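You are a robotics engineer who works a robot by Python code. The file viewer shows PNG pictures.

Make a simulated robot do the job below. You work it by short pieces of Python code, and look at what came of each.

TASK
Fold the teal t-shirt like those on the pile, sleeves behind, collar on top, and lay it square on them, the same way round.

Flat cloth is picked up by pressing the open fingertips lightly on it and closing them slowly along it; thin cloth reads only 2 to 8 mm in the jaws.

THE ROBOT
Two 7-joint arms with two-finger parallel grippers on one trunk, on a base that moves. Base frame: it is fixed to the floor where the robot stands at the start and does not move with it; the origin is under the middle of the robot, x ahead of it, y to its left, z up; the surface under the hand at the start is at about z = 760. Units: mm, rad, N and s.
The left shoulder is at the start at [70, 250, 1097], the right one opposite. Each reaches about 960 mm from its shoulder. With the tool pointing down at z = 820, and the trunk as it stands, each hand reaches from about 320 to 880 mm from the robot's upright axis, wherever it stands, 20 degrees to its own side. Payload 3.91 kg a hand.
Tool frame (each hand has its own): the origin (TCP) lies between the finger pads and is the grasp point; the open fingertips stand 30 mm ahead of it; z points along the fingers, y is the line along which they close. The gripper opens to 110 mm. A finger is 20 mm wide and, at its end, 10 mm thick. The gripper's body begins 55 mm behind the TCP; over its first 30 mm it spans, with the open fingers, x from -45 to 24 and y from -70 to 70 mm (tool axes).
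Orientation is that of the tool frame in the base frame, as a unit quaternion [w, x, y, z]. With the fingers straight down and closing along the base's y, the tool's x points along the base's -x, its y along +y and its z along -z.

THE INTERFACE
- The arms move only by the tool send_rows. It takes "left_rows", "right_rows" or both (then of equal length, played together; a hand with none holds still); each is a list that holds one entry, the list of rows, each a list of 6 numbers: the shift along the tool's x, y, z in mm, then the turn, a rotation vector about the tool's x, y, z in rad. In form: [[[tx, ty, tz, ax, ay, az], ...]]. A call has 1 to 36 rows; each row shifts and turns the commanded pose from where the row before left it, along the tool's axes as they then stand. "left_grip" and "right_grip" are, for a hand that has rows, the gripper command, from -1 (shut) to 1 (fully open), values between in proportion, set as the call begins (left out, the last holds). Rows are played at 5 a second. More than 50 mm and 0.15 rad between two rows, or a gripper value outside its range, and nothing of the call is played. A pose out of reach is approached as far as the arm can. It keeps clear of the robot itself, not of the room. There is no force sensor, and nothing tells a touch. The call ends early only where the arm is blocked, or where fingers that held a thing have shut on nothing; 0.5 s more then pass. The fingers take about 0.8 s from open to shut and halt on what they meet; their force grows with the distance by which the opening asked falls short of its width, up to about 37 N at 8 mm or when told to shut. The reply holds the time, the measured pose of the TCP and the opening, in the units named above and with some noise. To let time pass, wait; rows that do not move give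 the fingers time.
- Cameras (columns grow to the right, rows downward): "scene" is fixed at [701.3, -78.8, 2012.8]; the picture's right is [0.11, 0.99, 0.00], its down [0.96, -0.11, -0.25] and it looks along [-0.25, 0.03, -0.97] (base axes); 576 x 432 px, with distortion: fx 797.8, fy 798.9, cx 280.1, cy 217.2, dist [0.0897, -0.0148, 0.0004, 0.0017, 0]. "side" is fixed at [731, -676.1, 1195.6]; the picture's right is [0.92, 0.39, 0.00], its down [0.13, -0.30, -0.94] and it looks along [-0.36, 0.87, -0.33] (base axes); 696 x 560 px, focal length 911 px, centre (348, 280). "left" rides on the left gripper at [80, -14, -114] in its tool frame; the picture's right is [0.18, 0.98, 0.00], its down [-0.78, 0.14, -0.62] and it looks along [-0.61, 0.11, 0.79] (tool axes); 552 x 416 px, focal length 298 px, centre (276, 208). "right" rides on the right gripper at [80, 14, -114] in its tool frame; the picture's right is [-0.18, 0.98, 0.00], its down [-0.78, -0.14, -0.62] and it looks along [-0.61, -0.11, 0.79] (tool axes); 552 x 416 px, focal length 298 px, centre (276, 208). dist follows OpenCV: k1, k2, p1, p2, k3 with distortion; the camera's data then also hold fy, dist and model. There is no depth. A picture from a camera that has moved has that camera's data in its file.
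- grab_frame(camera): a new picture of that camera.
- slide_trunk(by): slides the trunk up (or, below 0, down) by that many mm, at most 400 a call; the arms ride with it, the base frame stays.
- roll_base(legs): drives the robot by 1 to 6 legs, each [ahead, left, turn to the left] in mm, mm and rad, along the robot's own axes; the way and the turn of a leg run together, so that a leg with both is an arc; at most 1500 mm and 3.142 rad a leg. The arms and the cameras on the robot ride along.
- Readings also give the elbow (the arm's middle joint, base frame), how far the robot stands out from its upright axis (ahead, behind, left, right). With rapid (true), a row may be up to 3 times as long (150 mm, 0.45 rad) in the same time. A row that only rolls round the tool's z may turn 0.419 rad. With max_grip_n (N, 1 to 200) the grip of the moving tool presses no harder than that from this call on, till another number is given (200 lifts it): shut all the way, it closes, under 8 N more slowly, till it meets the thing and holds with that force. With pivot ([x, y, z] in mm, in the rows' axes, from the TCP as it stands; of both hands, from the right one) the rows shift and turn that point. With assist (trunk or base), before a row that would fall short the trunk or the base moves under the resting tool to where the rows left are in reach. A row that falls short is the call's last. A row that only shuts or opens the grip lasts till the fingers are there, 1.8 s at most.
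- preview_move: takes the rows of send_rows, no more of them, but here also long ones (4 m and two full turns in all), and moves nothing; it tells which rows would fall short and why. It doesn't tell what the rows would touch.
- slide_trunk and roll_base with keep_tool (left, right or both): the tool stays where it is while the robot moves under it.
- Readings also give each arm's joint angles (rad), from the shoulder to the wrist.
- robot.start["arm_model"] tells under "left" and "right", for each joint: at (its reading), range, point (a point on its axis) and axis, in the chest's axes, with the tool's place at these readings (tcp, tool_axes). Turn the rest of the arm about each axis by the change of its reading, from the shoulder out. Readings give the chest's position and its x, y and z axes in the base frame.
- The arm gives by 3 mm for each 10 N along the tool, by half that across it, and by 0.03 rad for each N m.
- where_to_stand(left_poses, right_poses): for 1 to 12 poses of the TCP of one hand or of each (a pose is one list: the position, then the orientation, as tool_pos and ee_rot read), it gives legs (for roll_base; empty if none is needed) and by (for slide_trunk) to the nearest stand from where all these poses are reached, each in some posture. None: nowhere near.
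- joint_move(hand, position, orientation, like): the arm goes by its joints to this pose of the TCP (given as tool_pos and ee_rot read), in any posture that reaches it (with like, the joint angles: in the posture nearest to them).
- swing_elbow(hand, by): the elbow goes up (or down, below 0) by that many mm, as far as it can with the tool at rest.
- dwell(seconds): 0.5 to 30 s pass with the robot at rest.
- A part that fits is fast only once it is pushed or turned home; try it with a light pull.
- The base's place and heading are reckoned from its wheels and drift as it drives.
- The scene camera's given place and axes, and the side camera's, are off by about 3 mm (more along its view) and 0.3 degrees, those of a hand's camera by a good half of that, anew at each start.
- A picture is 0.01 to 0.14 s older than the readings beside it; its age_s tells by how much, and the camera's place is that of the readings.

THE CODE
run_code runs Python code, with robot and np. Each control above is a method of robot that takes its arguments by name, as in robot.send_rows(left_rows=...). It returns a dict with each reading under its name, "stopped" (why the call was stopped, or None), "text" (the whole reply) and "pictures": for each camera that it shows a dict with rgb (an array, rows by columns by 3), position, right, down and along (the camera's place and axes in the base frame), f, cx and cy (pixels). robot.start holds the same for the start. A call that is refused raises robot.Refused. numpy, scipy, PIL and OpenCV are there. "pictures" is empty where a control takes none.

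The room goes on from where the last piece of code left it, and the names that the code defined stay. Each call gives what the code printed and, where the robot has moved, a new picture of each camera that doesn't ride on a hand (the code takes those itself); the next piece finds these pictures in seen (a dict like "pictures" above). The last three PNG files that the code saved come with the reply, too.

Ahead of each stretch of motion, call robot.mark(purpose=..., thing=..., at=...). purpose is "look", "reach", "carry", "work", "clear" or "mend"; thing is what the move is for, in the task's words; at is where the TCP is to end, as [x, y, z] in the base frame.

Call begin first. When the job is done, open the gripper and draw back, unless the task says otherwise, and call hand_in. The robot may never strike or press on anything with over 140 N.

Request:
begin()

```text
The code runs in /workdir/runs/start0.
t: 0.0
left_tool_pos: [599.4, 141.8, 1125.1]
left_ee_rot: [0.002, 0.001, 1.0, 0.0]
left_finger_gap: 110.1
left_joint angles: [2.047, 0.548, -1.684, 1.55, 1.969, -1.712, 1.005]
left_elbow: [383.9, 440.9, 1256.0]
right_tool_pos: [458.4, -209.1, 1033.5]
right_ee_rot: [0.004, 0.002, 1.0, 0.003]
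right_finger_gap: 110.1
right_joint angles: [1.824, 0.904, -1.484, 2.14, -1.292, 1.714, -1.876]
right_elbow: [324.1, -552.0, 1164.0]
trunk travel left (down, up): [-532.0, 408.0]
robot x, y, heading: [-1.2, -1.5, 0.002]
stands out: [650.0, 290.0, 520.0, 620.0]
chest position: [4.3, -0.2, 1096.1]
chest axes: [[1.0, 0.0, -0.0039], [0.0, 1.0, 0.0004], [0.0039, -0.0004, 1.0]]
at 0 s; pictures: scene, side
```

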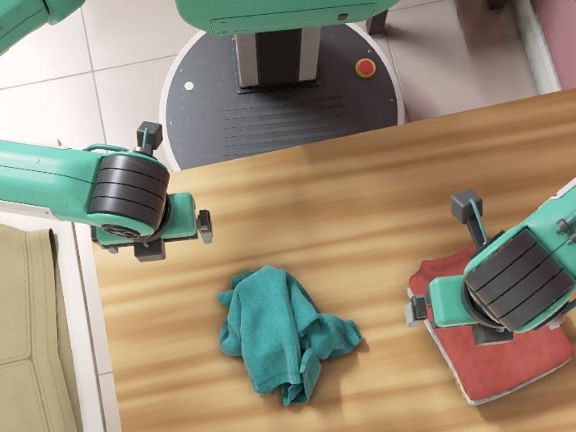

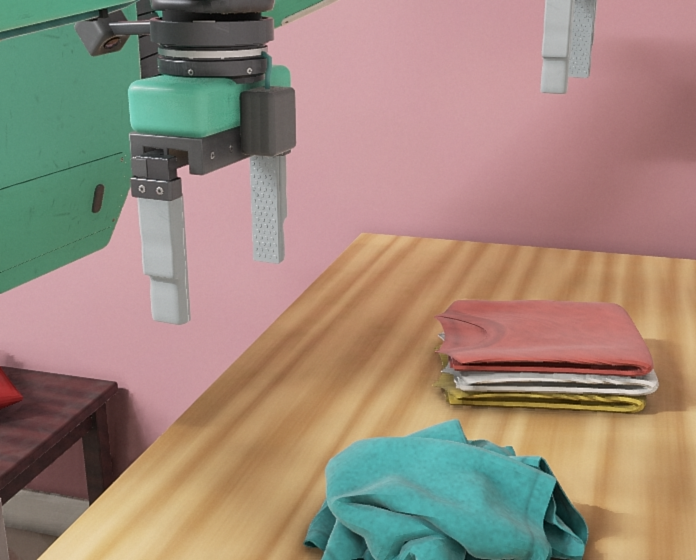

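```python
import json, os
from PIL import Image
print({k:(v if k not in('pictures',) else list(v.keys())) for k,v in robot.start.items()})
def save(p,name,s=2):
    im=Image.fromarray(p['rgb']); im=im.resize((int(im.width*s),int(im.height*s)),Image.LANCZOS); im.save(name)
P={}
for c in ['scene','side','left','right']:
    r=robot.grab_frame(camera=c); P[c]=r['pictures'][c]
    print(c,{k:v for k,v in P[c].items() if k!='rgb'})
save(P['scene'],'scene.png',2.5);save(P['left'],'left.png');save(P['right'],'right.png')
```

```text
{'stopped': None, 'text': 't: 0.0\nleft_tool_pos: [599.4, 141.8, 1125.1]\nleft_ee_rot: [0.002, 0.001, 1.0, 0.0]\nleft_finger_gap: 110.1\nleft_joint angles: [2.047, 0.548, -1.684, 1.55, 1.969, -1.712, 1.005]\nleft_elbow: [383.9, 440.9, 1256.0]\nright_tool_pos: [458.4, -209.1, 1033.5]\nright_ee_rot: [0.004, 0.002, 1.0, 0.003]\nright_finger_gap: 110.1\nright_joint angles: [1.824, 0.904, -1.484, 2.14, -1.292, 1.714, -1.876]\nright_elbow: [324.1, -552.0, 1164.0]\ntrunk travel left (down, up): [-532.0, 408.0]\nrobot x, y, heading: [-1.2, -1.5, 0.002]\nstands out: [650.0, 290.0, 520.0, 620.0]\nchest position: [4.3, -0.2, 1096.1]\nchest axes: [[1.0, 0.0, -0.0039], [0.0, 1.0, 0.0004], [0.0039, -0.0004, 1.0]]', 't': 0.0, 'left_tool_pos': [599.4, 141.8, 1125.1], 'left_ee_rot': [0.002, 0.001, 1.0, 0.0], 'left_finger_gap': 110.1, 'left_joint angles': [2.047, 0.548, -1.684, 1.55, 1.969, -1.712, 1.005], 'left_elbow': [383.9, 440.9, 1256.0], 'right_tool_pos': [458.4, -209.1, 1033.5], 'right_ee_rot': [0.004, 0.002, 1.0, 0.003], 'right_finger_gap': 110.1, 'right_joint angles': [1.824, 0.904, -1.484, 2.14, -1.292, 1.714, -1.876], 'right_elbow': [324.1, -552.0, 1164.0], 'trunk travel left (down, up)': [-532.0, 408.0], 'robot x, y, heading': [-1.2, -1.5, 0.002], 'stands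 out': [650.0, 290.0, 520.0, 620.0], 'chest position': [4.3, -0.2, 1096.1], 'chest axes': [[1.0, 0.0, -0.0039], [0.0, 1.0, 0.0004], [0.0039, -0.0004, 1.0]], 'pictures': ['scene', 'right', 'left', 'side'], 'arm_model': {'left': {'at': [2.04762, 0.54786, -1.68337, 1.54933, 1.96856, -1.71287, 1.00618], 'range': [[-1.15192, 2.96706], [-0.40143, 2.56563], [-2.56563, 2.56563], [0.03491, 2.51327], [-2.86234, 2.86234], [-2.00713, 2.00713], [-3.00197, 3.00197]], 'point': [[65.7, 174.8, 0.5], [65.7, 250.4, 0.5], [156.6, 313.0, 47.8], [378.7, 441.9, 161.1], [456.0, 353.6, 186.5], [588.6, 143.0, 223.8], [589.2, 143.0, 168.8]], 'axis': [[0.0, -1.0, 0.0004], [-0.4623, 0.0004, 0.8867], [-0.7569, -0.521, -0.3945], [0.4075, 0.0955, -0.9082], [-0.527, 0.8368, -0.1484], [-0.8454, -0.534, -0.009], [-0.0113, 0.001, 0.9999]], 'slides': [False, False, False, False, False, False, False], 'tcp': [590.8, 142.9, 33.8], 'tool_axes': [[-0.9999, 0.0014, -0.0113], [0.0014, 1.0, -0.001], [0.0113, -0.001, -0.9999]]}, 'right': {'at': [1.82352, 0.90408, -1.48423, 2.13942, -1.29085, 1.71409, -1.87571], 'range': [[-1.15192, 2.96706], [-0.40143, 2.56563], [-2.56563, 2.56563], [0.03491, 2.51327], [-2.86234, 2.86234], [-2.00713, 2.00713], [-3.00197, 3.00197]], 'point': [[65.7, -174.0, 0.7], [65.7, -249.6, 0.7], [137.5, -343.9, 19.6], [319.7, -551.6, 69.2], [372.9, -446.6, 93.0], [447.8, -209.5, 131.5], [448.6, -209.1, 76.5]], 'axis': [[0.0, -1.0, 0.0004], [0.2538, -0.0004, -0.9672], [0.5981, -0.7858, 0.1573], [-0.3186, -0.053, 0.9464], [0.2975, 0.9424, 0.153], [-0.953, 0.3028, -0.0119], [0.0145, 0.0062, -0.9999]], 'slides': [False, False, False, False, False, False, False], 'tcp': [450.5, -208.3, -58.4], 'tool_axes': [[-0.9999, 0.0028, -0.0145], [0.0027, 1.0, 0.0062], [0.0145, 0.0062, -0.9999]]}}}
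scene {'position': array([ 701.3,  -78.8, 2012.8]), 'right': array([0.112 , 0.9937, 0.    ]), 'down': array([ 0.9613, -0.1083, -0.2532]), 'along': array([-0.2516,  0.0284, -0.9674]), 'f': 797.8, 'cx': 280.1, 'cy': 217.2, 'fy': 798.9, 'dist': array([ 0.0897, -0.0148,  0.0004,  0.0017,  0.    ]), 'model': 'radial', 'age_s': 0.024}
side {'position': array([ 731. , -676.1, 1195.6]), 'right': array([0.9226, 0.3857, 0.    ]), 'down': array([ 0.1265, -0.3026, -0.9447]), 'along': array([-0.3644,  0.8716, -0.328 ]), 'f': 911.2, 'cx': 348.0, 'cy': 280.0, 'age_s': 0.041}
left {'position': array([ 519.3,  127.4, 1238.6]), 'right': array([-0.1767,  0.9842, -0.    ]), 'down': array([0.7731, 0.1388, 0.6188]), 'along': array([ 0.6091,  0.1093, -0.7855]), 'f': 298.2, 'cx': 276.0, 'cy': 208.0, 'age_s': 0.031}
right {'position': array([ 378.6, -196.2, 1146.7]), 'right': array([0.1808, 0.9835, 0.0092]), 'down': array([ 0.7709, -0.1475,  0.6197]), 'along': array([ 0.6108, -0.105 , -0.7848]), 'f': 298.2, 'cx': 276.0, 'cy': 208.0, 'age_s': 0.032}
at 0 s; pictures: scene.png, left.png, right.png
```

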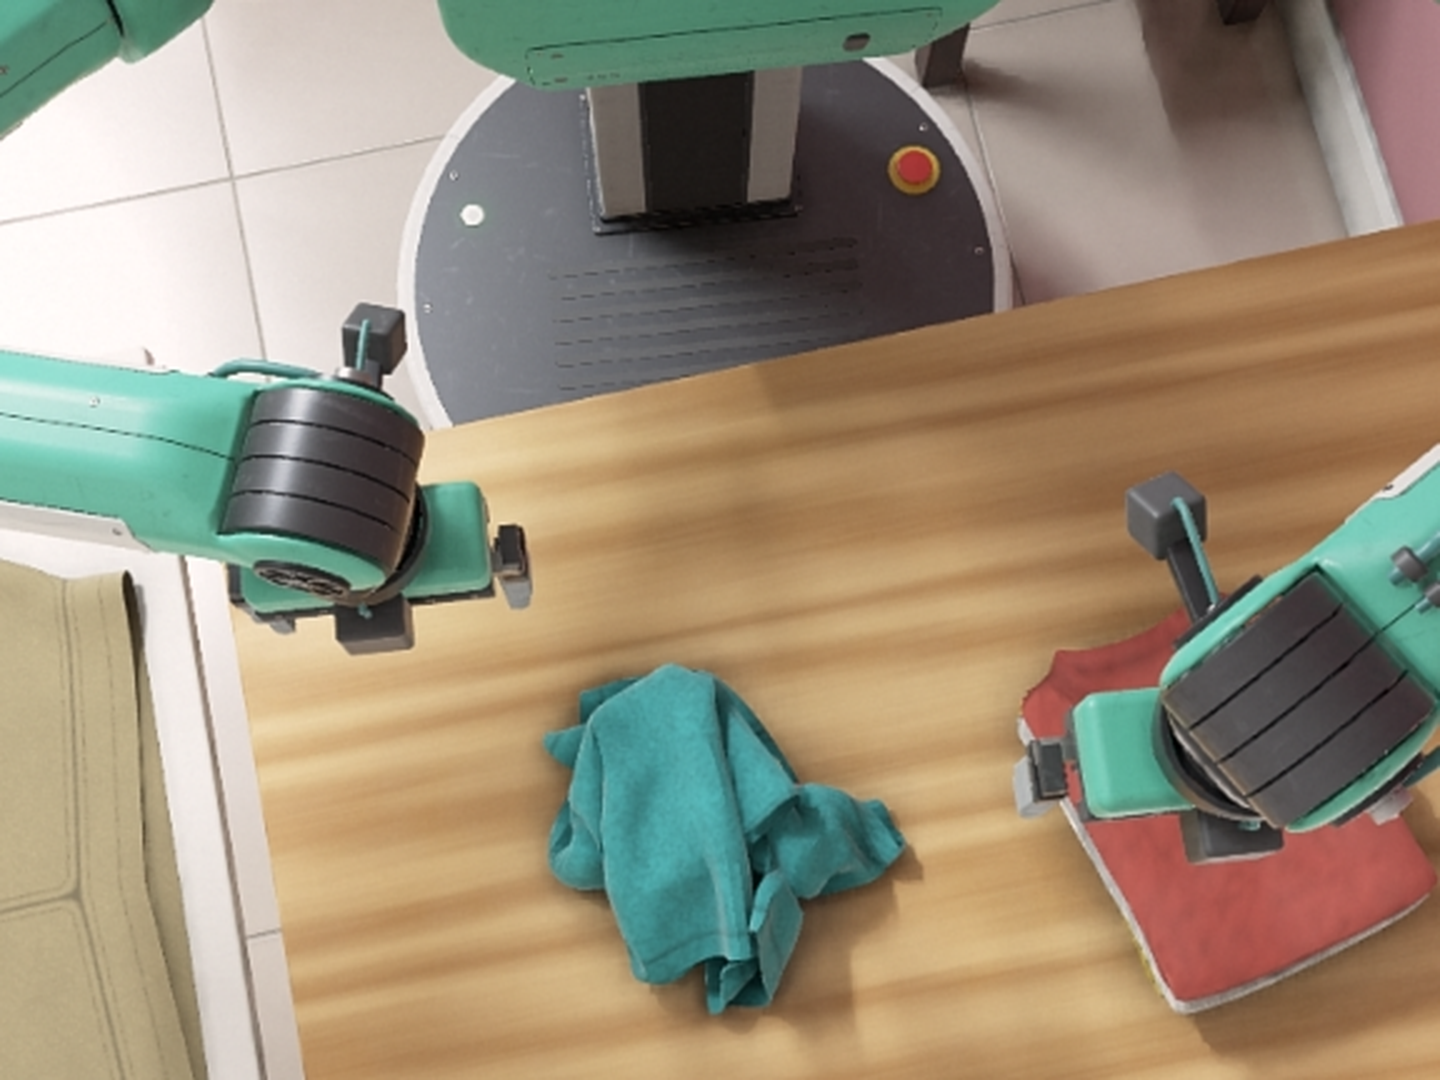

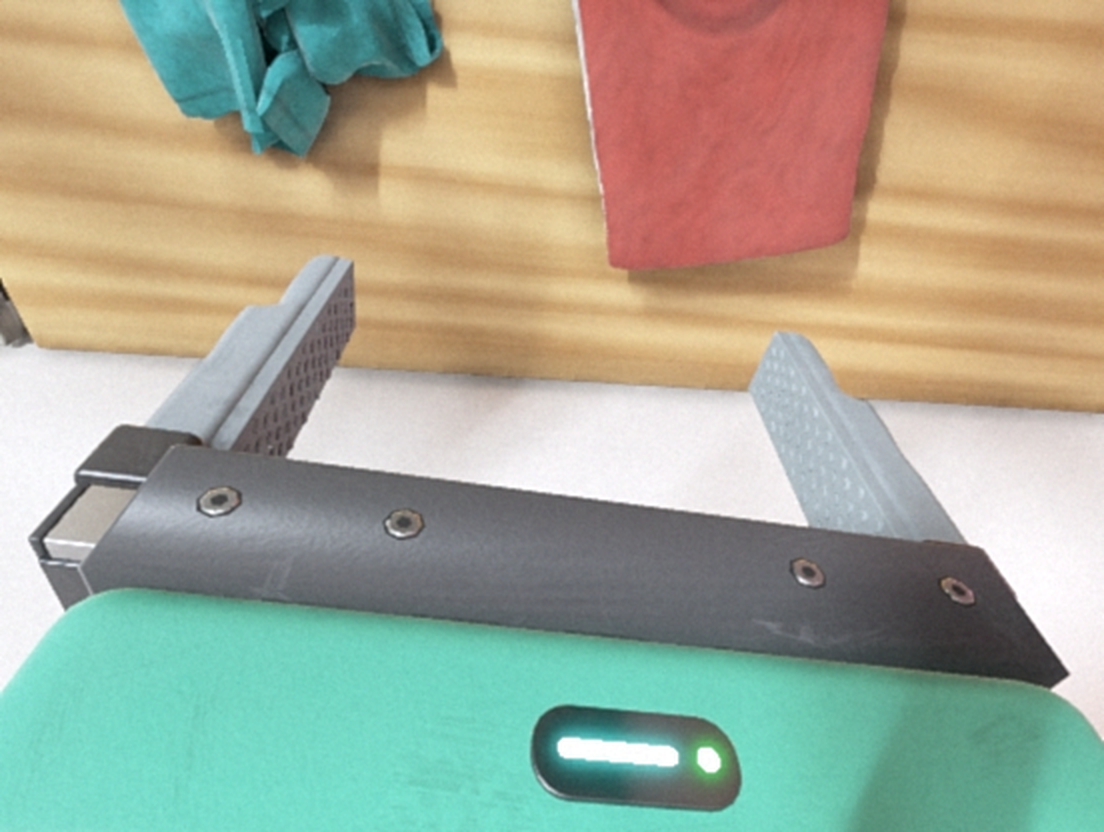

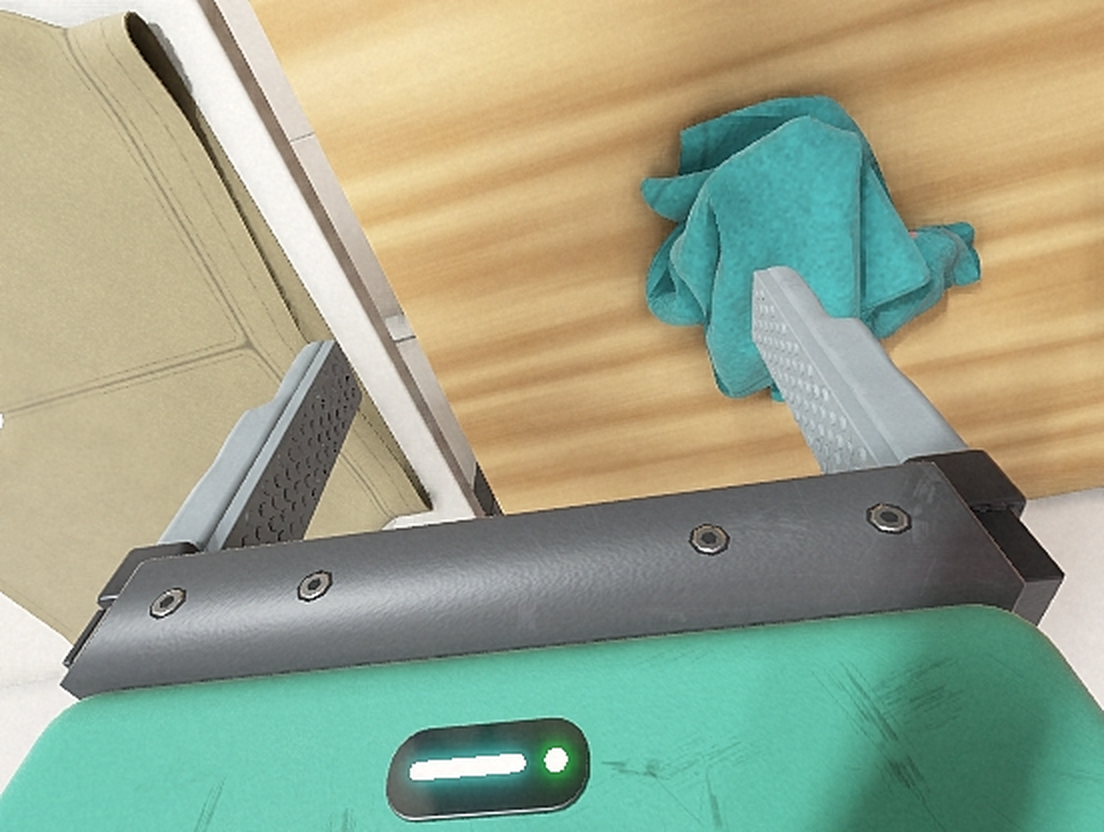

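```python
import cv2
from scipy.spatial.transform import Rotation as R
from PIL import ImageDraw
def proj(p,X):
    X=np.asarray(X,float); d=X-p['position']
    x=d@p['right']; y=d@p['down']; z=d@p['along']
    z=np.where(z<1,np.nan,z)
    x=x/z;y=y/z
    if 'dist' in p:
        k1,k2,p1,p2,k3=p['dist']; r2=x*x+y*y; g=1+k1*r2+k2*r2**2+k3*r2**3
        x,y=x*g+2*p1*x*y+p2*(r2+2*x*x), y*g+p1*(r2+2*y*y)+2*p2*x*y
    return np.stack([p['f']*x+p['cx'],p.get('fy',p['f'])*y+p['cy']],-1)
def ray(p,uv):
    x=(uv[0]-p['cx'])/p['f']; y=(uv[1]-p['cy'])/p.get('fy',p['f'])
    if 'dist' in p:
        K=np.eye(3); x,y=cv2.undistortPoints(np.array([[[x,y]]],float),K,np.array(p['dist']))[0,0]
    d=x*p['right']+y*p['down']+p['along']; return d/np.linalg.norm(d)
def bp(p,uv,z=760):
    d=ray(p,uv); return p['position']+d*(z-p['position'][2])/d[2]
def tri(*obs):
    A=np.zeros((3,3));b=np.zeros(3)
    for p,uv in obs:
        d=ray(p,uv);M=np.eye(3)-np.outer(d,d);A+=M;b+=M@p['position']
    X=np.linalg.solve(A,b)
    return X,[float(np.linalg.norm(np.cross(X-p['position'],ray(p,uv)))) for p,uv in obs]
def top(p,name=None,z=760,xr=(200,1000),yr=(-450,600),s=1.3,step=50,grid=True,marks=()):
    # rows: x (down), cols: y (right), like the scene picture
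    xs=np.arange(xr[0],xr[1],1/s);ys=np.arange(yr[0],yr[1],1/s)
    Y,X=np.meshgrid(ys,xs); uv=proj(p,np.stack([X,Y,np.full_like(X,z)],-1)).astype(np.float32)
    uv=np.nan_to_num(uv,nan=-100)
    im=Image.fromarray(cv2.remap(p['rgb'],uv[...,0],uv[...,1],cv2.INTER_CUBIC))
    if grid:
        d=ImageDraw.Draw(im,'RGBA')
        for x in range(int(np.ceil(xr[0]/step)*step),int(xr[1]),step):
            d.line([(0,(x-xr[0])*s),(im.width,(x-xr[0])*s)],fill=(255,255,255,70)); d.text((2,(x-xr[0])*s),str(x),fill=(0,0,160,255))
        for y in range(int(np.ceil(yr[0]/step)*step),int(yr[1]),step):
            d.line([((y-yr[0])*s,0),((y-yr[0])*s,im.height)],fill=(255,255,255,70)); d.text(((y-yr[0])*s+2,2),str(y),fill=(0,0,160,255))
        for m in marks:
            u=(m[1]-yr[0])*s;v=(m[0]-xr[0])*s; d.ellipse([u-3,v-3,u+3,v+3],outline=(255,0,0,255),width=2)
    if name: im.save(name)
    return im
def crop(p,box,name,s=4,grid=20):
    im=Image.fromarray(p['rgb']).crop(box); im=im.resize((int(im.width*s),int(im.height*s)),Image.BICUBIC)
    if grid:
        d=ImageDraw.Draw(im,'RGBA')
        for u in range(int(np.ceil(box[0]/grid)*grid),box[2],grid):
            x=(u-box[0]+.5)*s; d.line([(x,0),(x,8)],fill=(255,0,0,255)); d.text((x+2,8),str(u),fill=(200,0,0,255))
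        for v in range(int(np.ceil(box[1]/grid)*grid),box[3],grid):
            y=(v-box[1]+.5)*s; d.line([(0,y),(8,y)],fill=(255,0,0,255)); d.text((10,y-4),str(v),fill=(200,0,0,255))
    if name: im.save(name)
    return im
P0=dict(P)
top(P['scene'],'a.png');top(P['left'],'b.png');crop(P['side'],(280,260,696,560),'c.png',3)
```

```text
at 0 s; pictures: a.png, b.png, c.png
```

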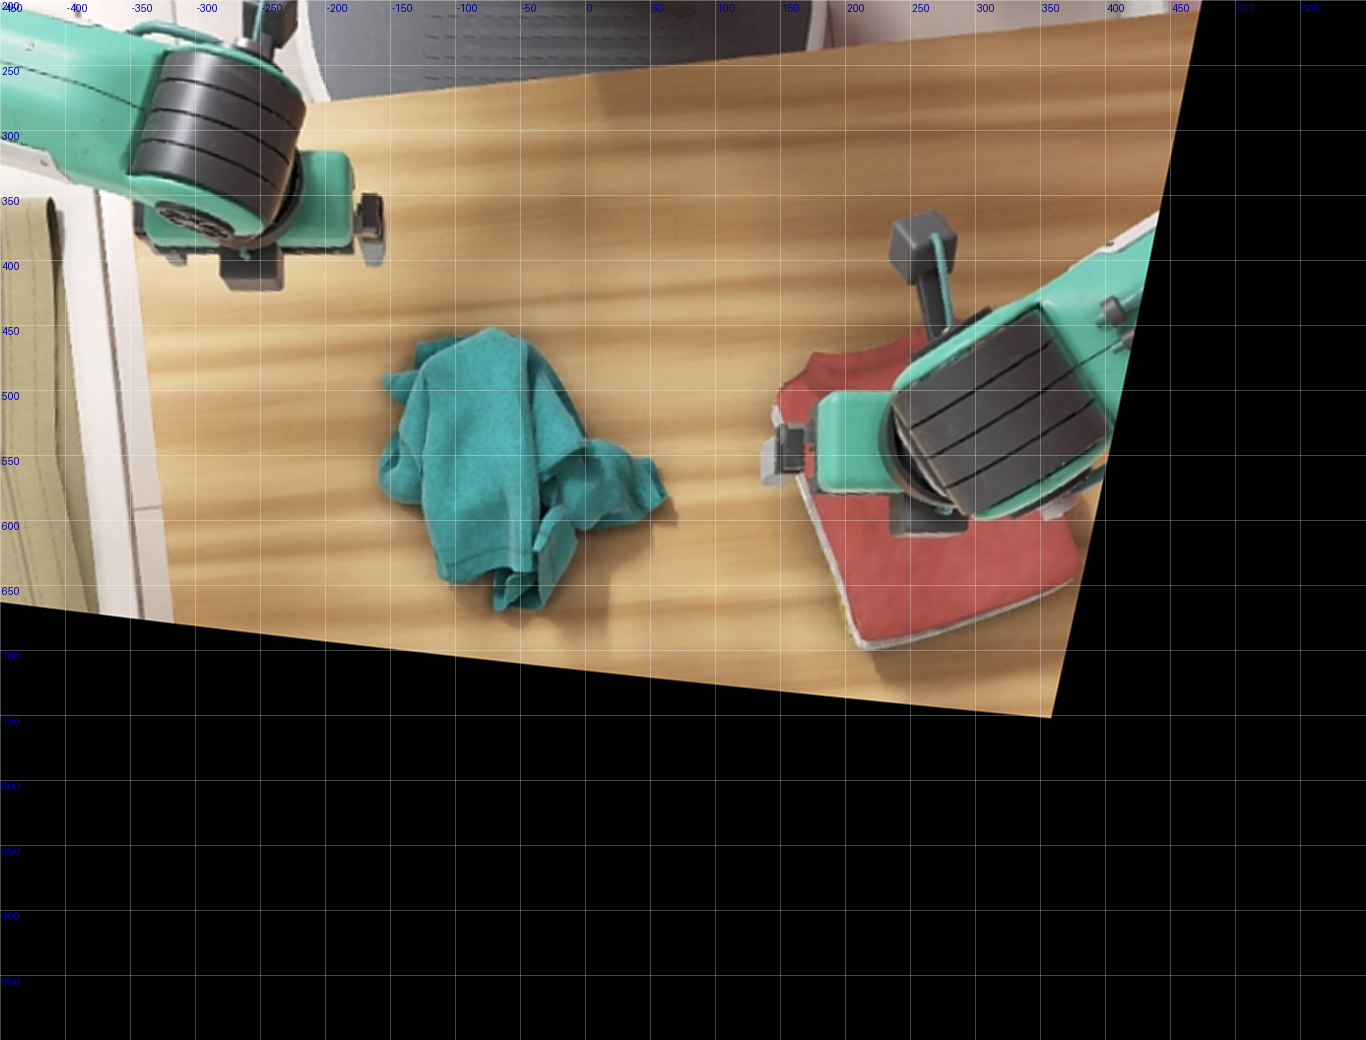

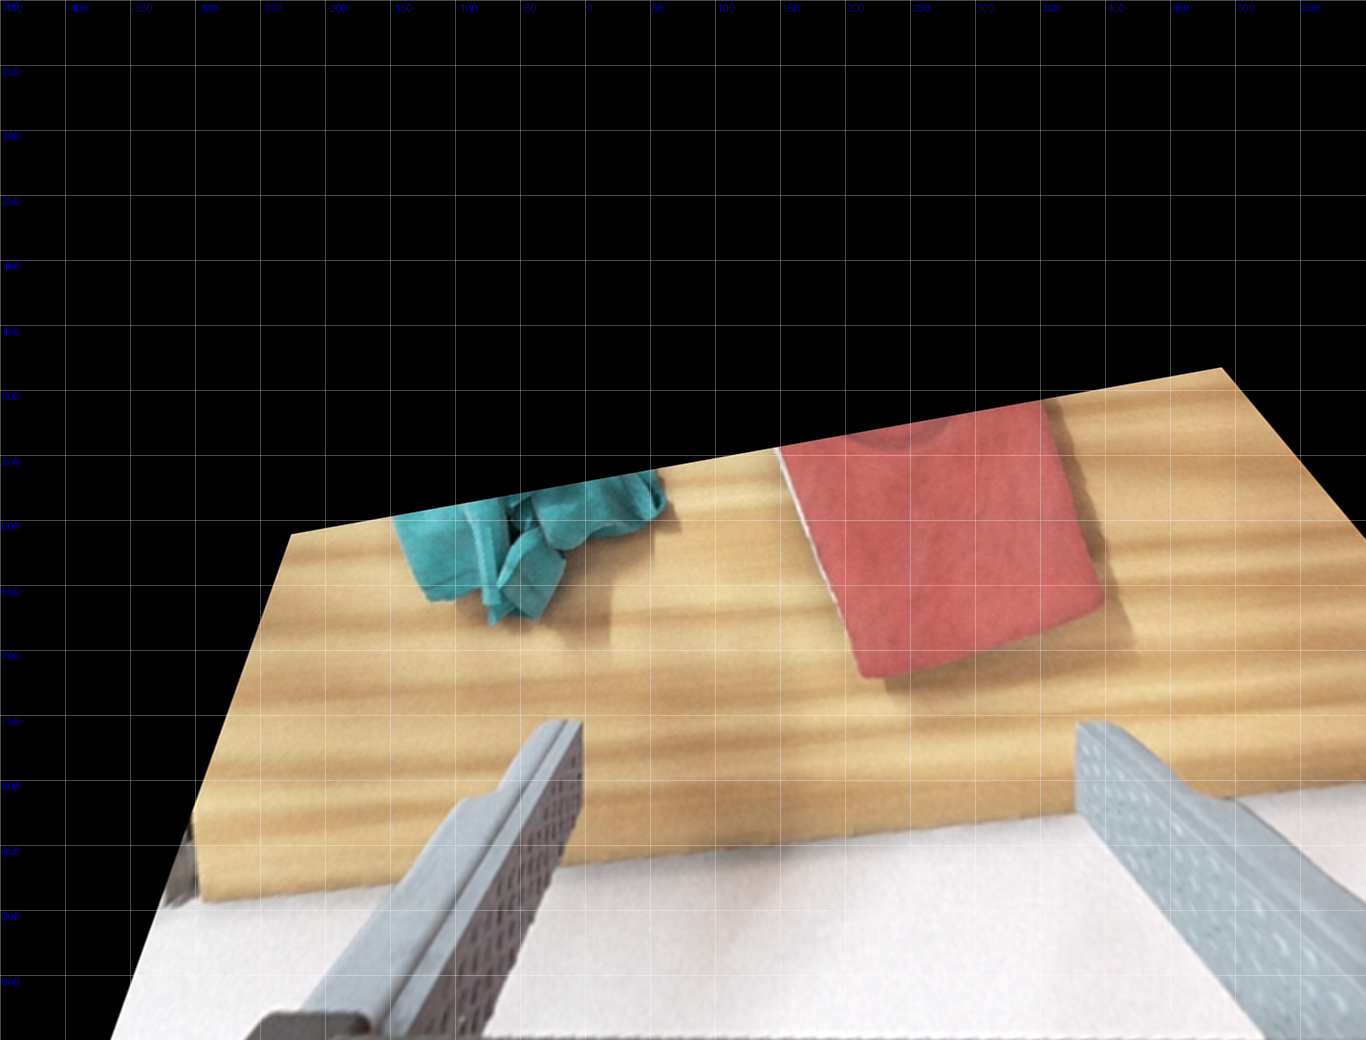

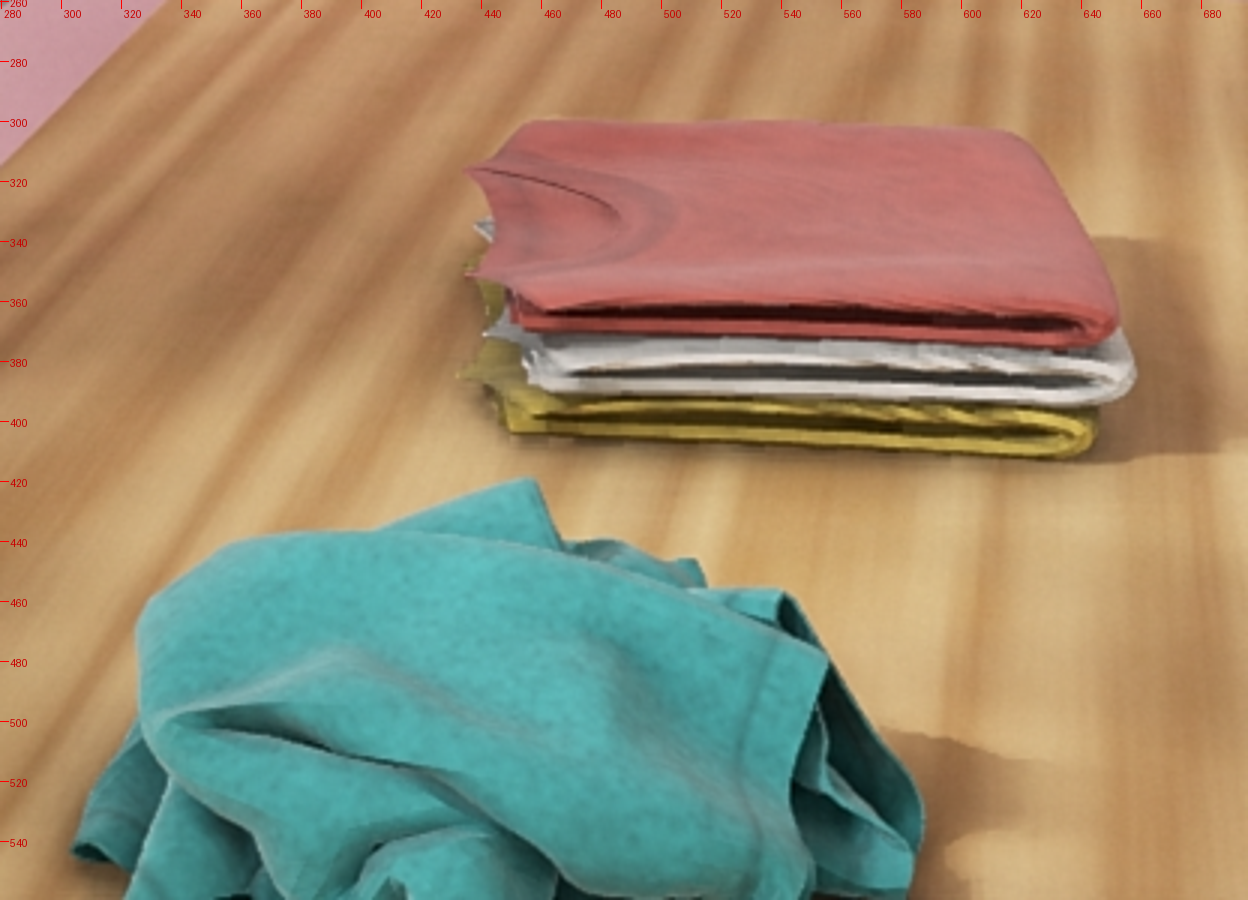

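```python
def avg(c,n=4):
    ps=[robot.grab_frame(camera=c)['pictures'][c] for i in range(n)]
    p=dict(ps[-1]); p['rgb']=np.mean([q['rgb'].astype(float) for q in ps],0).round().astype(np.uint8); return p
P={c:avg(c) for c in ['scene','side','left','right']}
P0=dict(P)
crop(P['scene'],(200,250,380,420),'a.png',6,10);crop(P['right'],(305,35,505,215),'b.png',6,10);crop(P['left'],(45,0,245,100),'c.png',6,10)
```

```text
at 0 s; pictures: a.png, b.png, c.png
```

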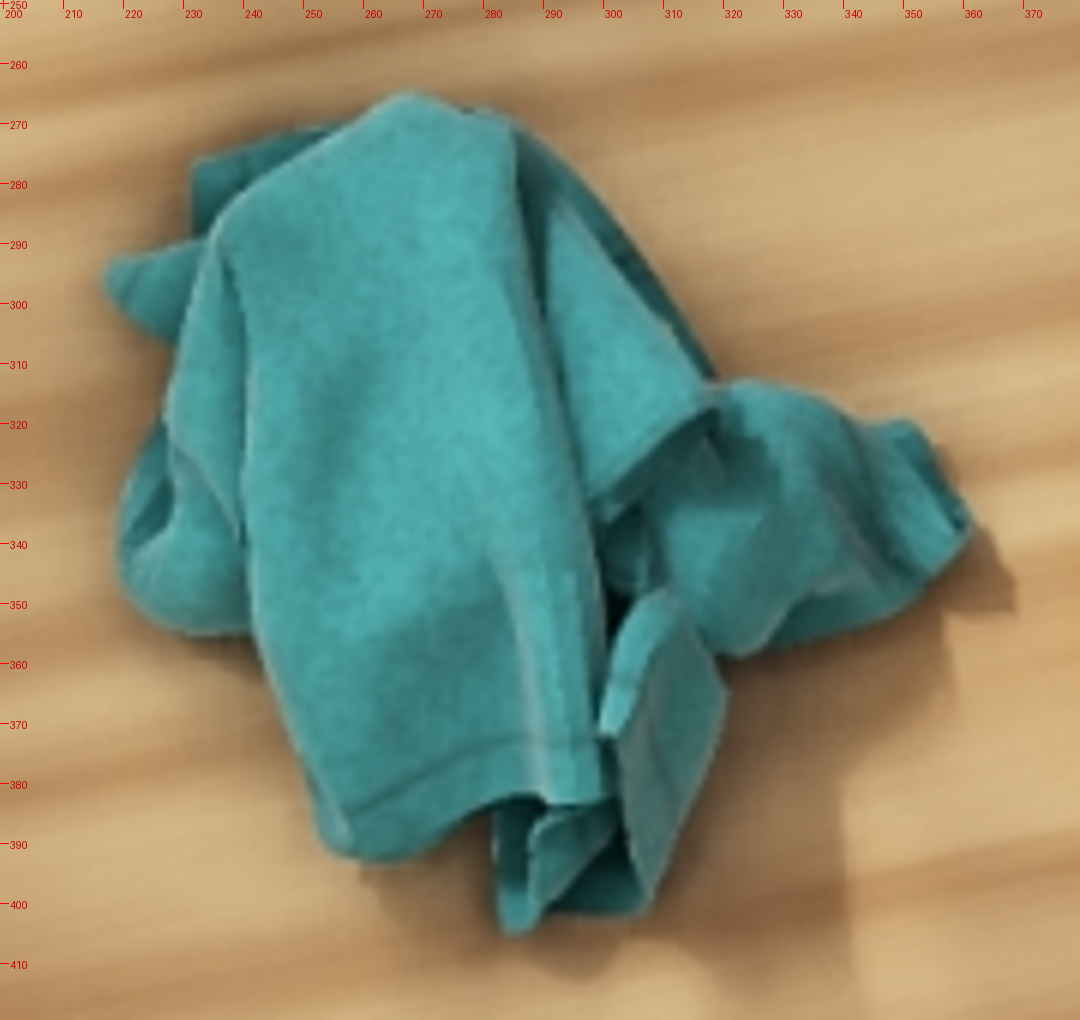

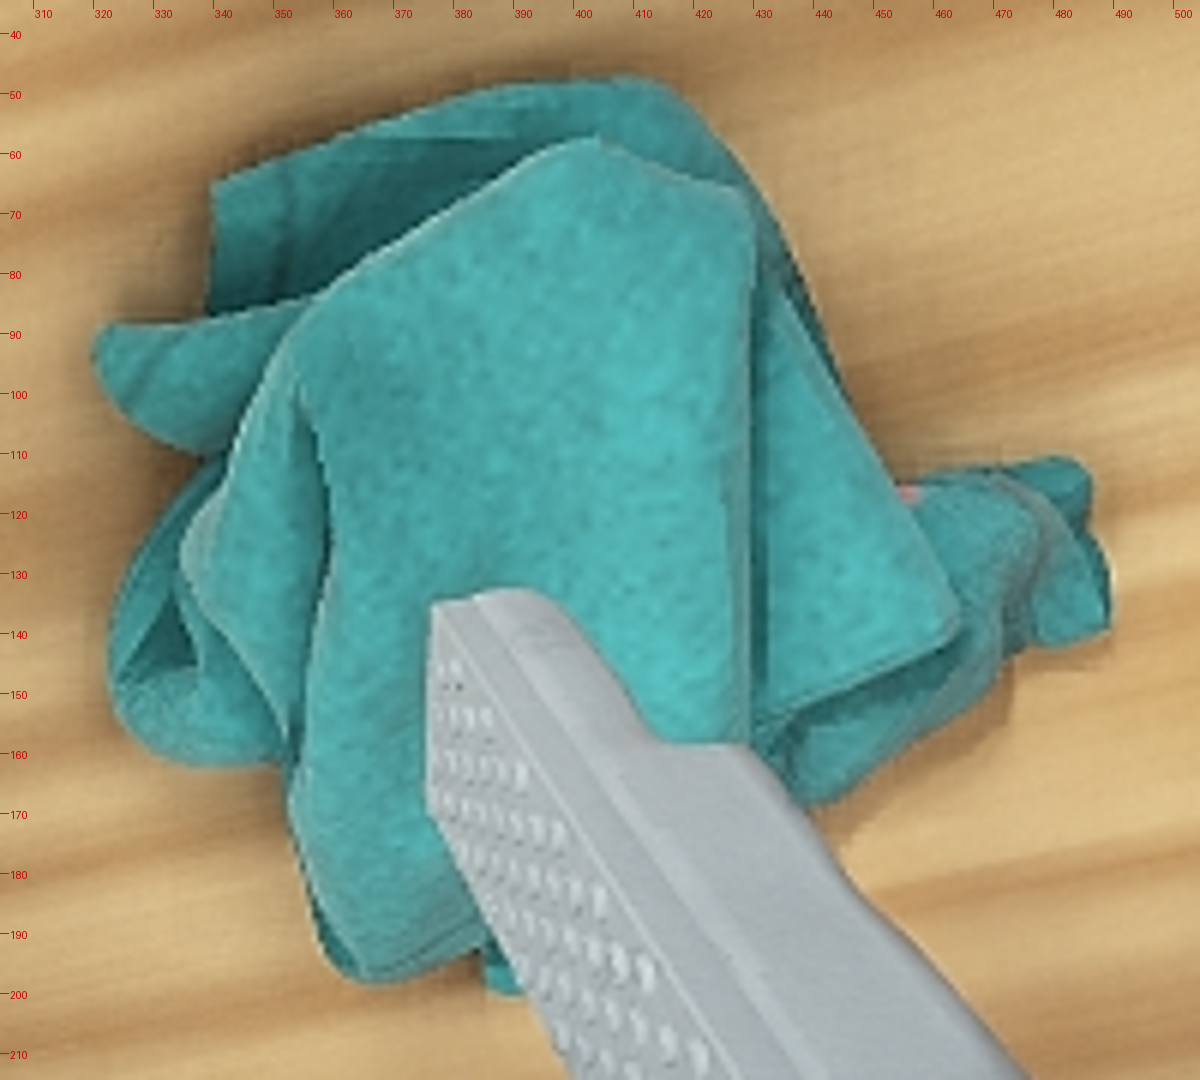

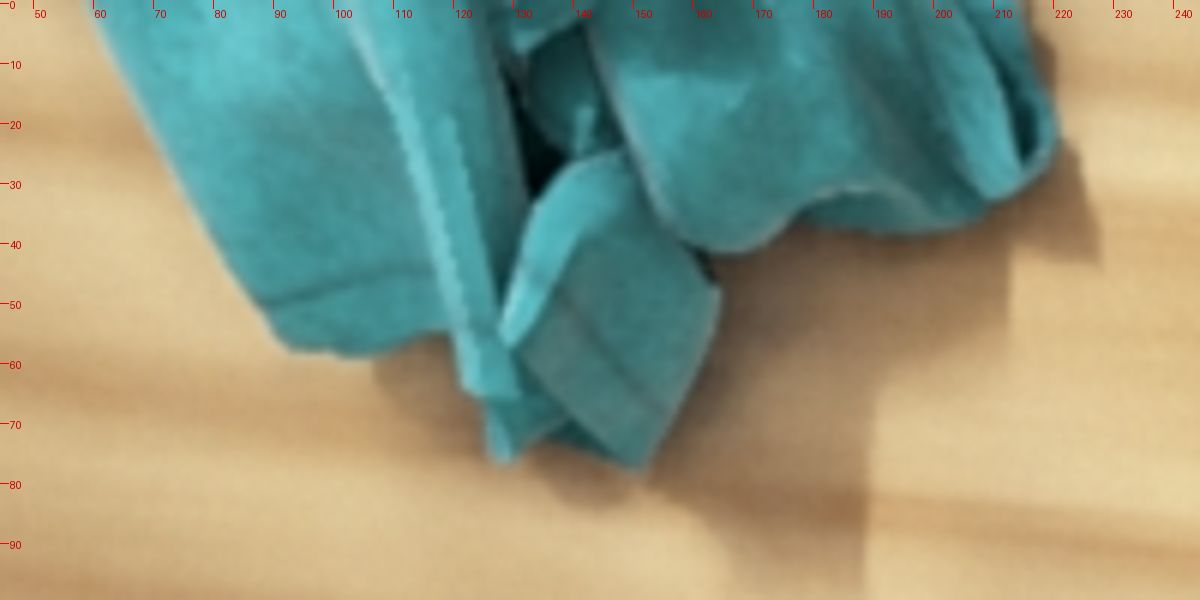

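```python
S,D,L,Rr=P['scene'],P['side'],P['left'],P['right']
np.set_printoptions(precision=1,suppress=True)
for n,o in dict(C1=[(S,(293,383)),(D,(555,480)),(L,(123,65))],C2=[(S,(301,372)),(D,(541,458)),(L,(128,57))],C3=[(S,(285,404)),(D,(583,545)),(L,(128,76))],C4=[(S,(307,401)),(D,(587,530)),(L,(151,78))],
   pk=[(S,(318,317)),(D,(456,420)),(Rr,(464,139))],slv=[(S,(217,295)),(D,(304,543)),(Rr,(320,93))],
   pile1=[(S,(471,399)),(D,(650,362)),(L,(306,133))],col=[(S,(423,260)),(D,(436,351))],pile2=[(D,(618,304)),(L,(424,120))]).items():
    print(n,tri(*o))
crop(D,(480,430,620,560),'a.png',8,10)
```

```text
C1 (array([643.3, -52. , 821.8]), [2.036005021195689, 1.099886406146957, 3.0738927430500103])
C2 (array([629.5, -39.7, 831.6]), [1.6146795877054003, 1.3454505982632405, 2.873635738396647])
C3 (array([670.2, -65.8, 779.2]), [2.605704208155545, 1.1613696728268872, 3.5649223815998874])
C4 (array([669.1, -33.9, 772.8]), [1.4903446794203583, 1.5916398769169875, 3.0035928142054917])
pk (array([554.9, -10.7, 837.7]), [5.343471974708813, 4.688326270218272, 6.471944653847748])
slv (array([ 491.2, -160.3,  794.3]), [8.502166139019254, 10.016881910567903, 5.094585909752761])
pile1 (array([691. , 200.9, 824.3]), [2.1334016785174788, 2.8527445039533372, 3.8219787057945798])
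col (array([479.8, 165.3, 813.9]), [1.0791183322658977, 1.0791183322657403])
pile2 (array([641.4, 365.3, 821.8]), [4.131266023739353, 4.131266023739311])
at 0 s; pictures: a.png
```

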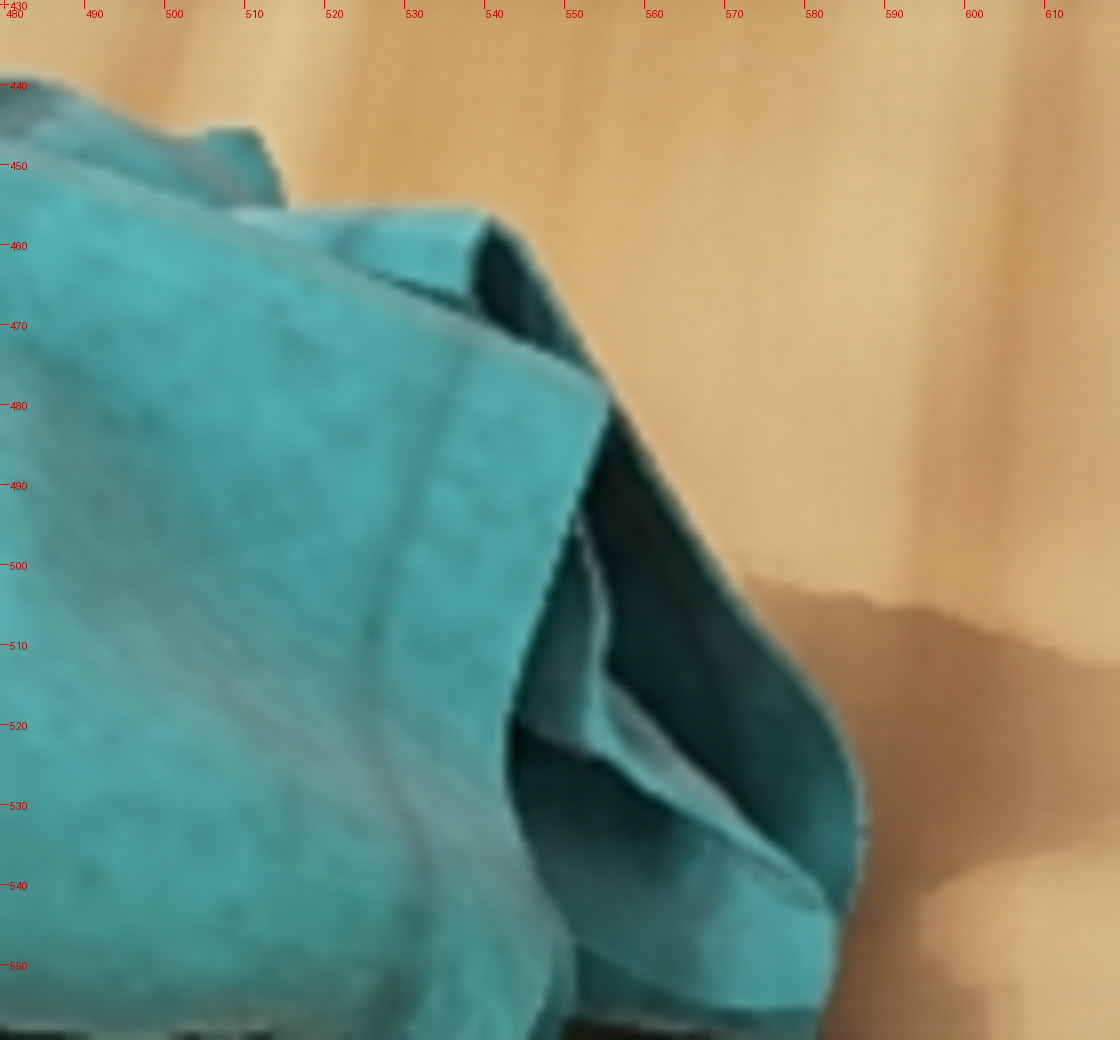

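```python
from scipy.spatial.transform import Slerp
from scipy.interpolate import PchipInterpolator, CubicSpline
R0=R.from_matrix(np.diag([-1.,1,-1]))
def ori(yaw=0,ry=0,rx=0):
    # fingers down, yaw about z (deg), then lean about base y (ry<0: fingers point ahead) and base x (rx>0: fingers point left)
    return R.from_euler('x',rx,degrees=True)*R.from_euler('y',ry,degrees=True)*R.from_euler('z',yaw,degrees=True)*R0
def q2R(q): return R.from_quat([q[1],q[2],q[3],q[0]])
def R2q(r): q=r.as_quat(); return [float(q[3]),float(q[0]),float(q[1]),float(q[2])]
last=robot.start
cmd={h:(np.array(last[h+'_tool_pos']),q2R(last[h+'_ee_rot'])) for h in('left','right')}
def sync(r=None):
    r=r or last
    for h in('left','right'): cmd[h]=(np.array(r[h+'_tool_pos']),q2R(r[h+'_ee_rot']))
def G(mm): return float(np.clip(mm/55-1,-1,1))
def curve(h,wps,start=None):
    p0,r0=start or cmd[h]; ps=[p0];rs=[r0]
    for w in wps:
        if isinstance(w,tuple): ps.append(np.array(w[0],float)); rs.append(w[1])
        else: ps.append(np.array(w,float)); rs.append(rs[-1])
    return np.array(ps),rs
def plan(left=None,right=None,v=42,w=0.125,n=None,ease=True,lin=False):
    C={h:curve(h,x) for h,x in(('left',left),('right',right)) if x is not None}
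    def seg(ps,rs): return np.array([max(np.linalg.norm(ps[i+1]-ps[i])/v,(rs[i].inv()*rs[i+1]).magnitude()/w,1e-3) for i in range(len(ps)-1)])
    sg={h:seg(*C[h]) for h in C}
    if len(C)==2 and len(sg['left'])==len(sg['right']):
        m=np.maximum(sg['left'],sg['right']); sg={h:m for h in C}
    N=n or max(1,int(np.ceil(max(s.sum() for s in sg.values())+(1 if ease else 0))))
    while True:
        if ease and N>2:
            vel=np.ones(N); vel[0]=.55;vel[-1]=.45; u=np.cumsum(vel)/vel.sum()
        else: u=np.arange(1,N+1)/N
        out={};ok=True
        for h,(ps,rs) in C.items():
            t=np.r_[0,np.cumsum(sg[h])];t/=t[-1]; uu=np.clip(u,0,1)
            pp=np.stack([np.interp(uu,t,ps[:,k]) for k in range(3)],1) if lin else PchipInterpolator(t,ps)(uu)
            rr=Slerp(t,R.concatenate(rs))(uu)
            out[h]=[(pp[i],rr[i]) for i in range(N)]
            rw=np.array(torows(h,out[h]))
            if np.linalg.norm(rw[:,:3],axis=1).max()>49.5 or np.linalg.norm(rw[:,3:],axis=1).max()>.148: ok=False
        if ok: return out
        N+=1
def torows(h,poses,start=None):
    p,r=start or cmd[h];rows=[]
    for p2,r2 in poses:
        rows.append([float(x) for x in np.r_[r.inv().apply(p2-p),(r.inv()*r2).as_rotvec()]]);p,r=p2,r2
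    return rows
def show(r):
    print('t',r['t'],'stopped:',r['stopped'])
    for h in('left','right'):
        e=(cmd[h][1].inv()*q2R(r[h+'_ee_rot'])).magnitude()
        print(' ',h,r[h+'_tool_pos'],'gap',r[h+'_finger_gap'],'err',np.array(r[h+'_tool_pos'])-cmd[h][0],'%.3f'%e,'elbow',r[h+'_elbow'],'q',[round(x,2) for x in r[h+'_joint angles']])
def play(out,lg=None,rg=None,quiet=False,**kw):
    global last
    N=len(next(iter(out.values())))
    for i in range(0,N,36):
        a={}
        for h in out: a[h+'_rows']=[torows(h,out[h][i:i+36])]
        if lg is not None: a['left_grip']=G(lg)
        if rg is not None: a['right_grip']=G(rg)
        r=robot.send_rows(**a,**kw); last=r
        for h in out: cmd[h]=out[h][i:i+36][-1]
        if r['stopped']:
            show(r);print(r['text']); sync(r); raise RuntimeError('stopped '+str(r['stopped']))
    if not quiet: show(r)
    return r
def go(left=None,right=None,lg=None,rg=None,v=42,w=.125,n=None,ease=True,lin=False,quiet=False,**kw):
    if lg is not None and left is None: left=[cmd['left']]
    if rg is not None and right is None: right=[cmd['right']]
    return play(plan(left,right,v,w,n,ease,lin),lg,rg,quiet,**kw)
def prev(left=None,right=None,**kw):
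    out=plan(left,right,**kw); N=len(next(iter(out.values())))
    k=int(np.ceil(N/36)); idx=sorted(set(list(range(k-1,N,k))+[N-1]))
    r=robot.preview_move(**{h+'_rows':[torows(h,[out[h][i] for i in idx])] for h in out}); print(N,'rows:',r['text'][:900]); return r
def mark(purpose,thing,at): robot.mark(purpose=purpose,thing=thing,at=[float(x) for x in at])
wp=[([640,-58,915],ori(0))]
prev(right=wp)
mark('reach','teal t-shirt',[640,-58,915])
r=go(right=wp,rg=60)
print(r['text']); print(r['pictures'].keys())
P={c:avg(c) for c in ['right']}
save(P['right'],'a.png',2.5)
```

```text
8 rows: every row is in reach
t 2.8 stopped: None
  left [599.6, 142.2, 1125.2] gap 110.1 err [0.2 0.4 0.1] 0.002 elbow [383.9, 440.9, 1256.0] q [2.05, 0.55, -1.68, 1.55, 1.97, -1.71, 1.01]
  right [639.1, -57.5, 916.2] gap 59.8 err [-0.9  0.5  1.2] 0.006 elbow [449.1, -378.8, 1112.9] q [1.62, 0.38, -1.61, 1.48, -1.53, 1.55, -2.04]
t: 2.8
left_tool_pos: [599.6, 142.2, 1125.2]
left_ee_rot: [0.001, 0.001, 1.0, 0.0]
left_finger_gap: 110.1
left_joint angles: [2.049, 0.546, -1.682, 1.55, 1.97, -1.714, 1.007]
left_elbow: [383.9, 440.9, 1256.0]
right_tool_pos: [639.1, -57.5, 916.2]
right_ee_rot: [-0.001, 0.002, 1.0, 0.002]
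right_finger_gap: 59.8
right_joint angles: [1.618, 0.379, -1.606, 1.478, -1.527, 1.553, -2.04]
right_elbow: [449.1, -378.8, 1112.9]
right joints allow a turn about the tool's z of: [5.061, -0.873]
trunk travel left (down, up): [-532.0, 408.0]
robot x, y, heading: [-1.2, -1.5, 0.002]
stands out: [690.0, 290.0, 520.0, 450.0]
chest position: [5.0, 0.3, 1095.9]
chest axes: [[1.0, 0.0001, -0.0045], [-0.0001, 1.0, -0.0003], [0.0045, 0.0003, 1.0]]
dict_keys([])
at 3 s; pictures: scene, side, a.png
```

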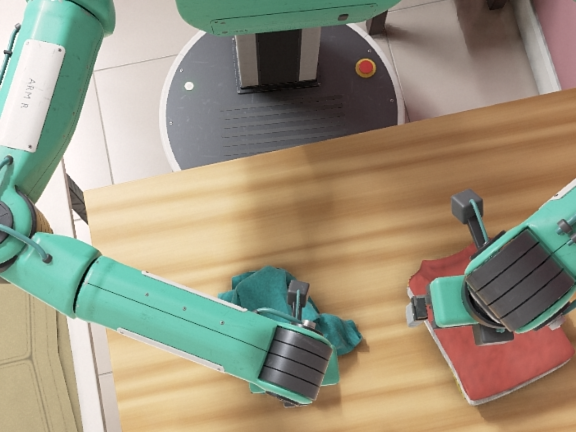

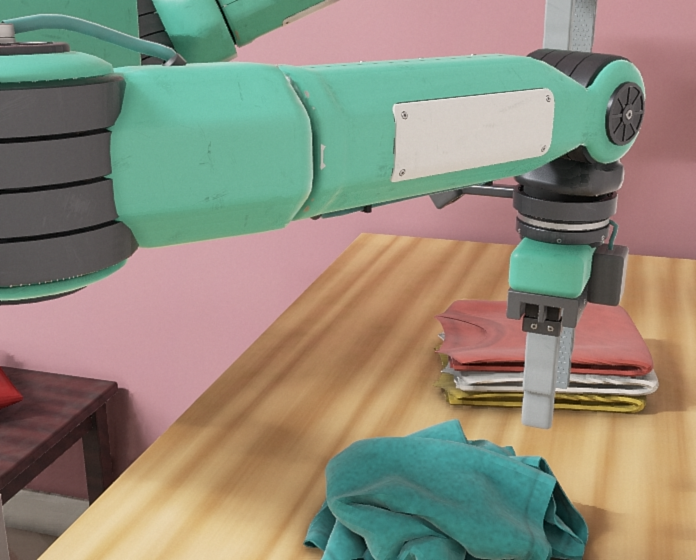

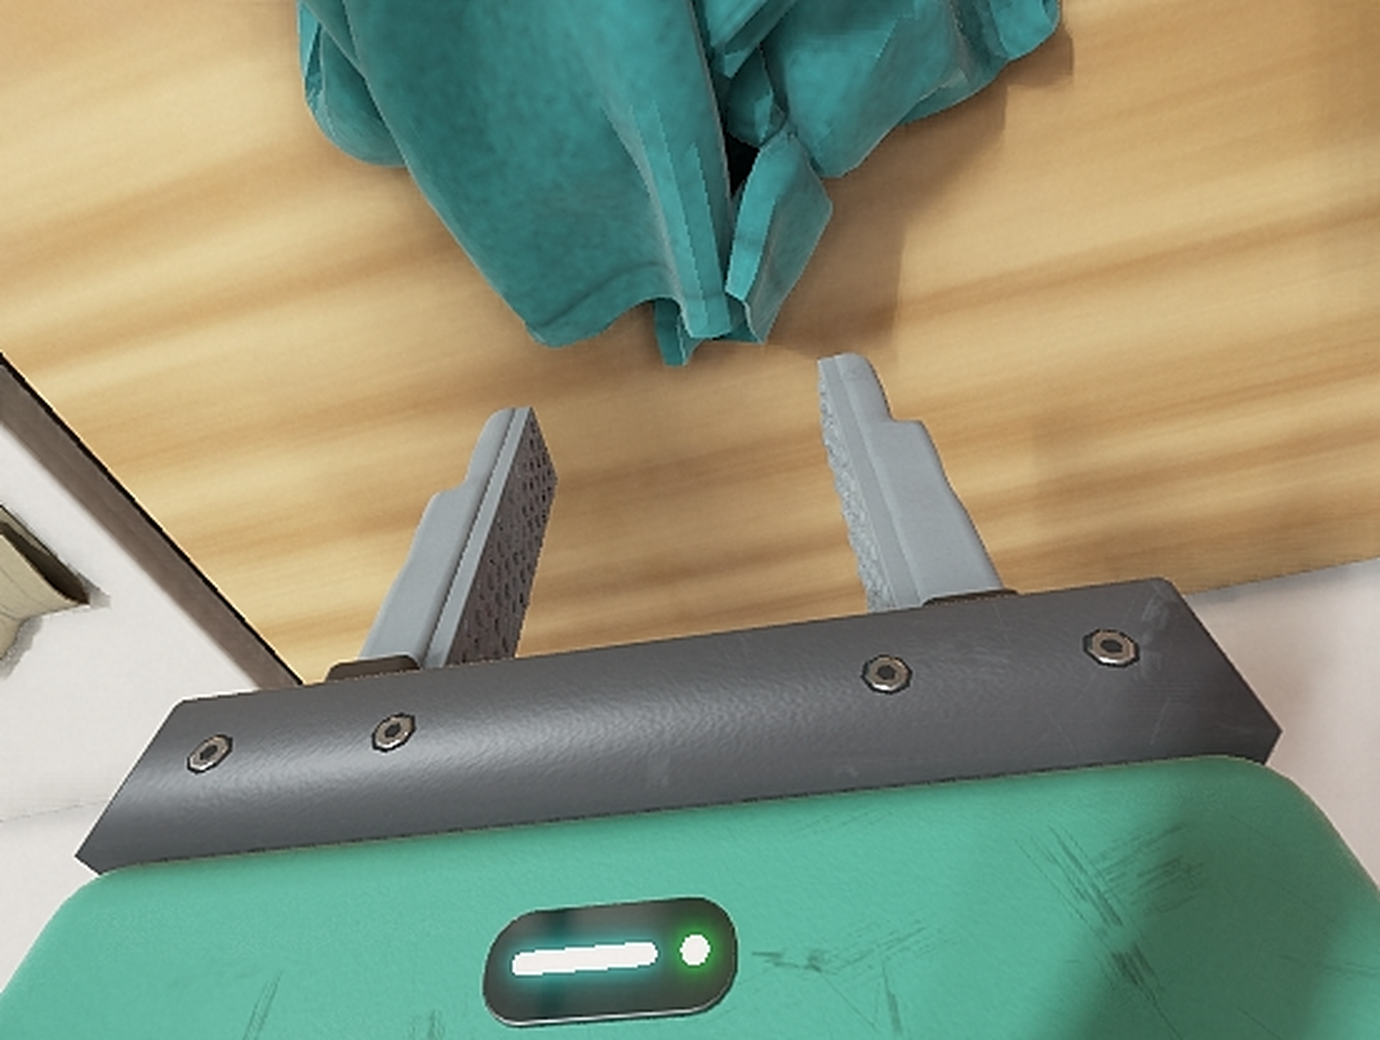

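```python
P['right']=avg('right',8)
crop(P['right'],(190,20,350,160),'a.png',8,10)
print(tri((S,(293,383)),(D,(555,480)),(P['right'],(283,134))))
print(tri((S,(301,372)),(D,(541,458)),(P['right'],(292,117))))
```

```text
(array([644.6, -54.8, 826.2]), [3.1891320704000403, 3.263614702169659, 5.04303237079095])
(array([630.7, -43.9, 835.8]), [4.483255717327439, 2.646163644449015, 4.8662512865410035])
at 3 s; pictures: a.png
```

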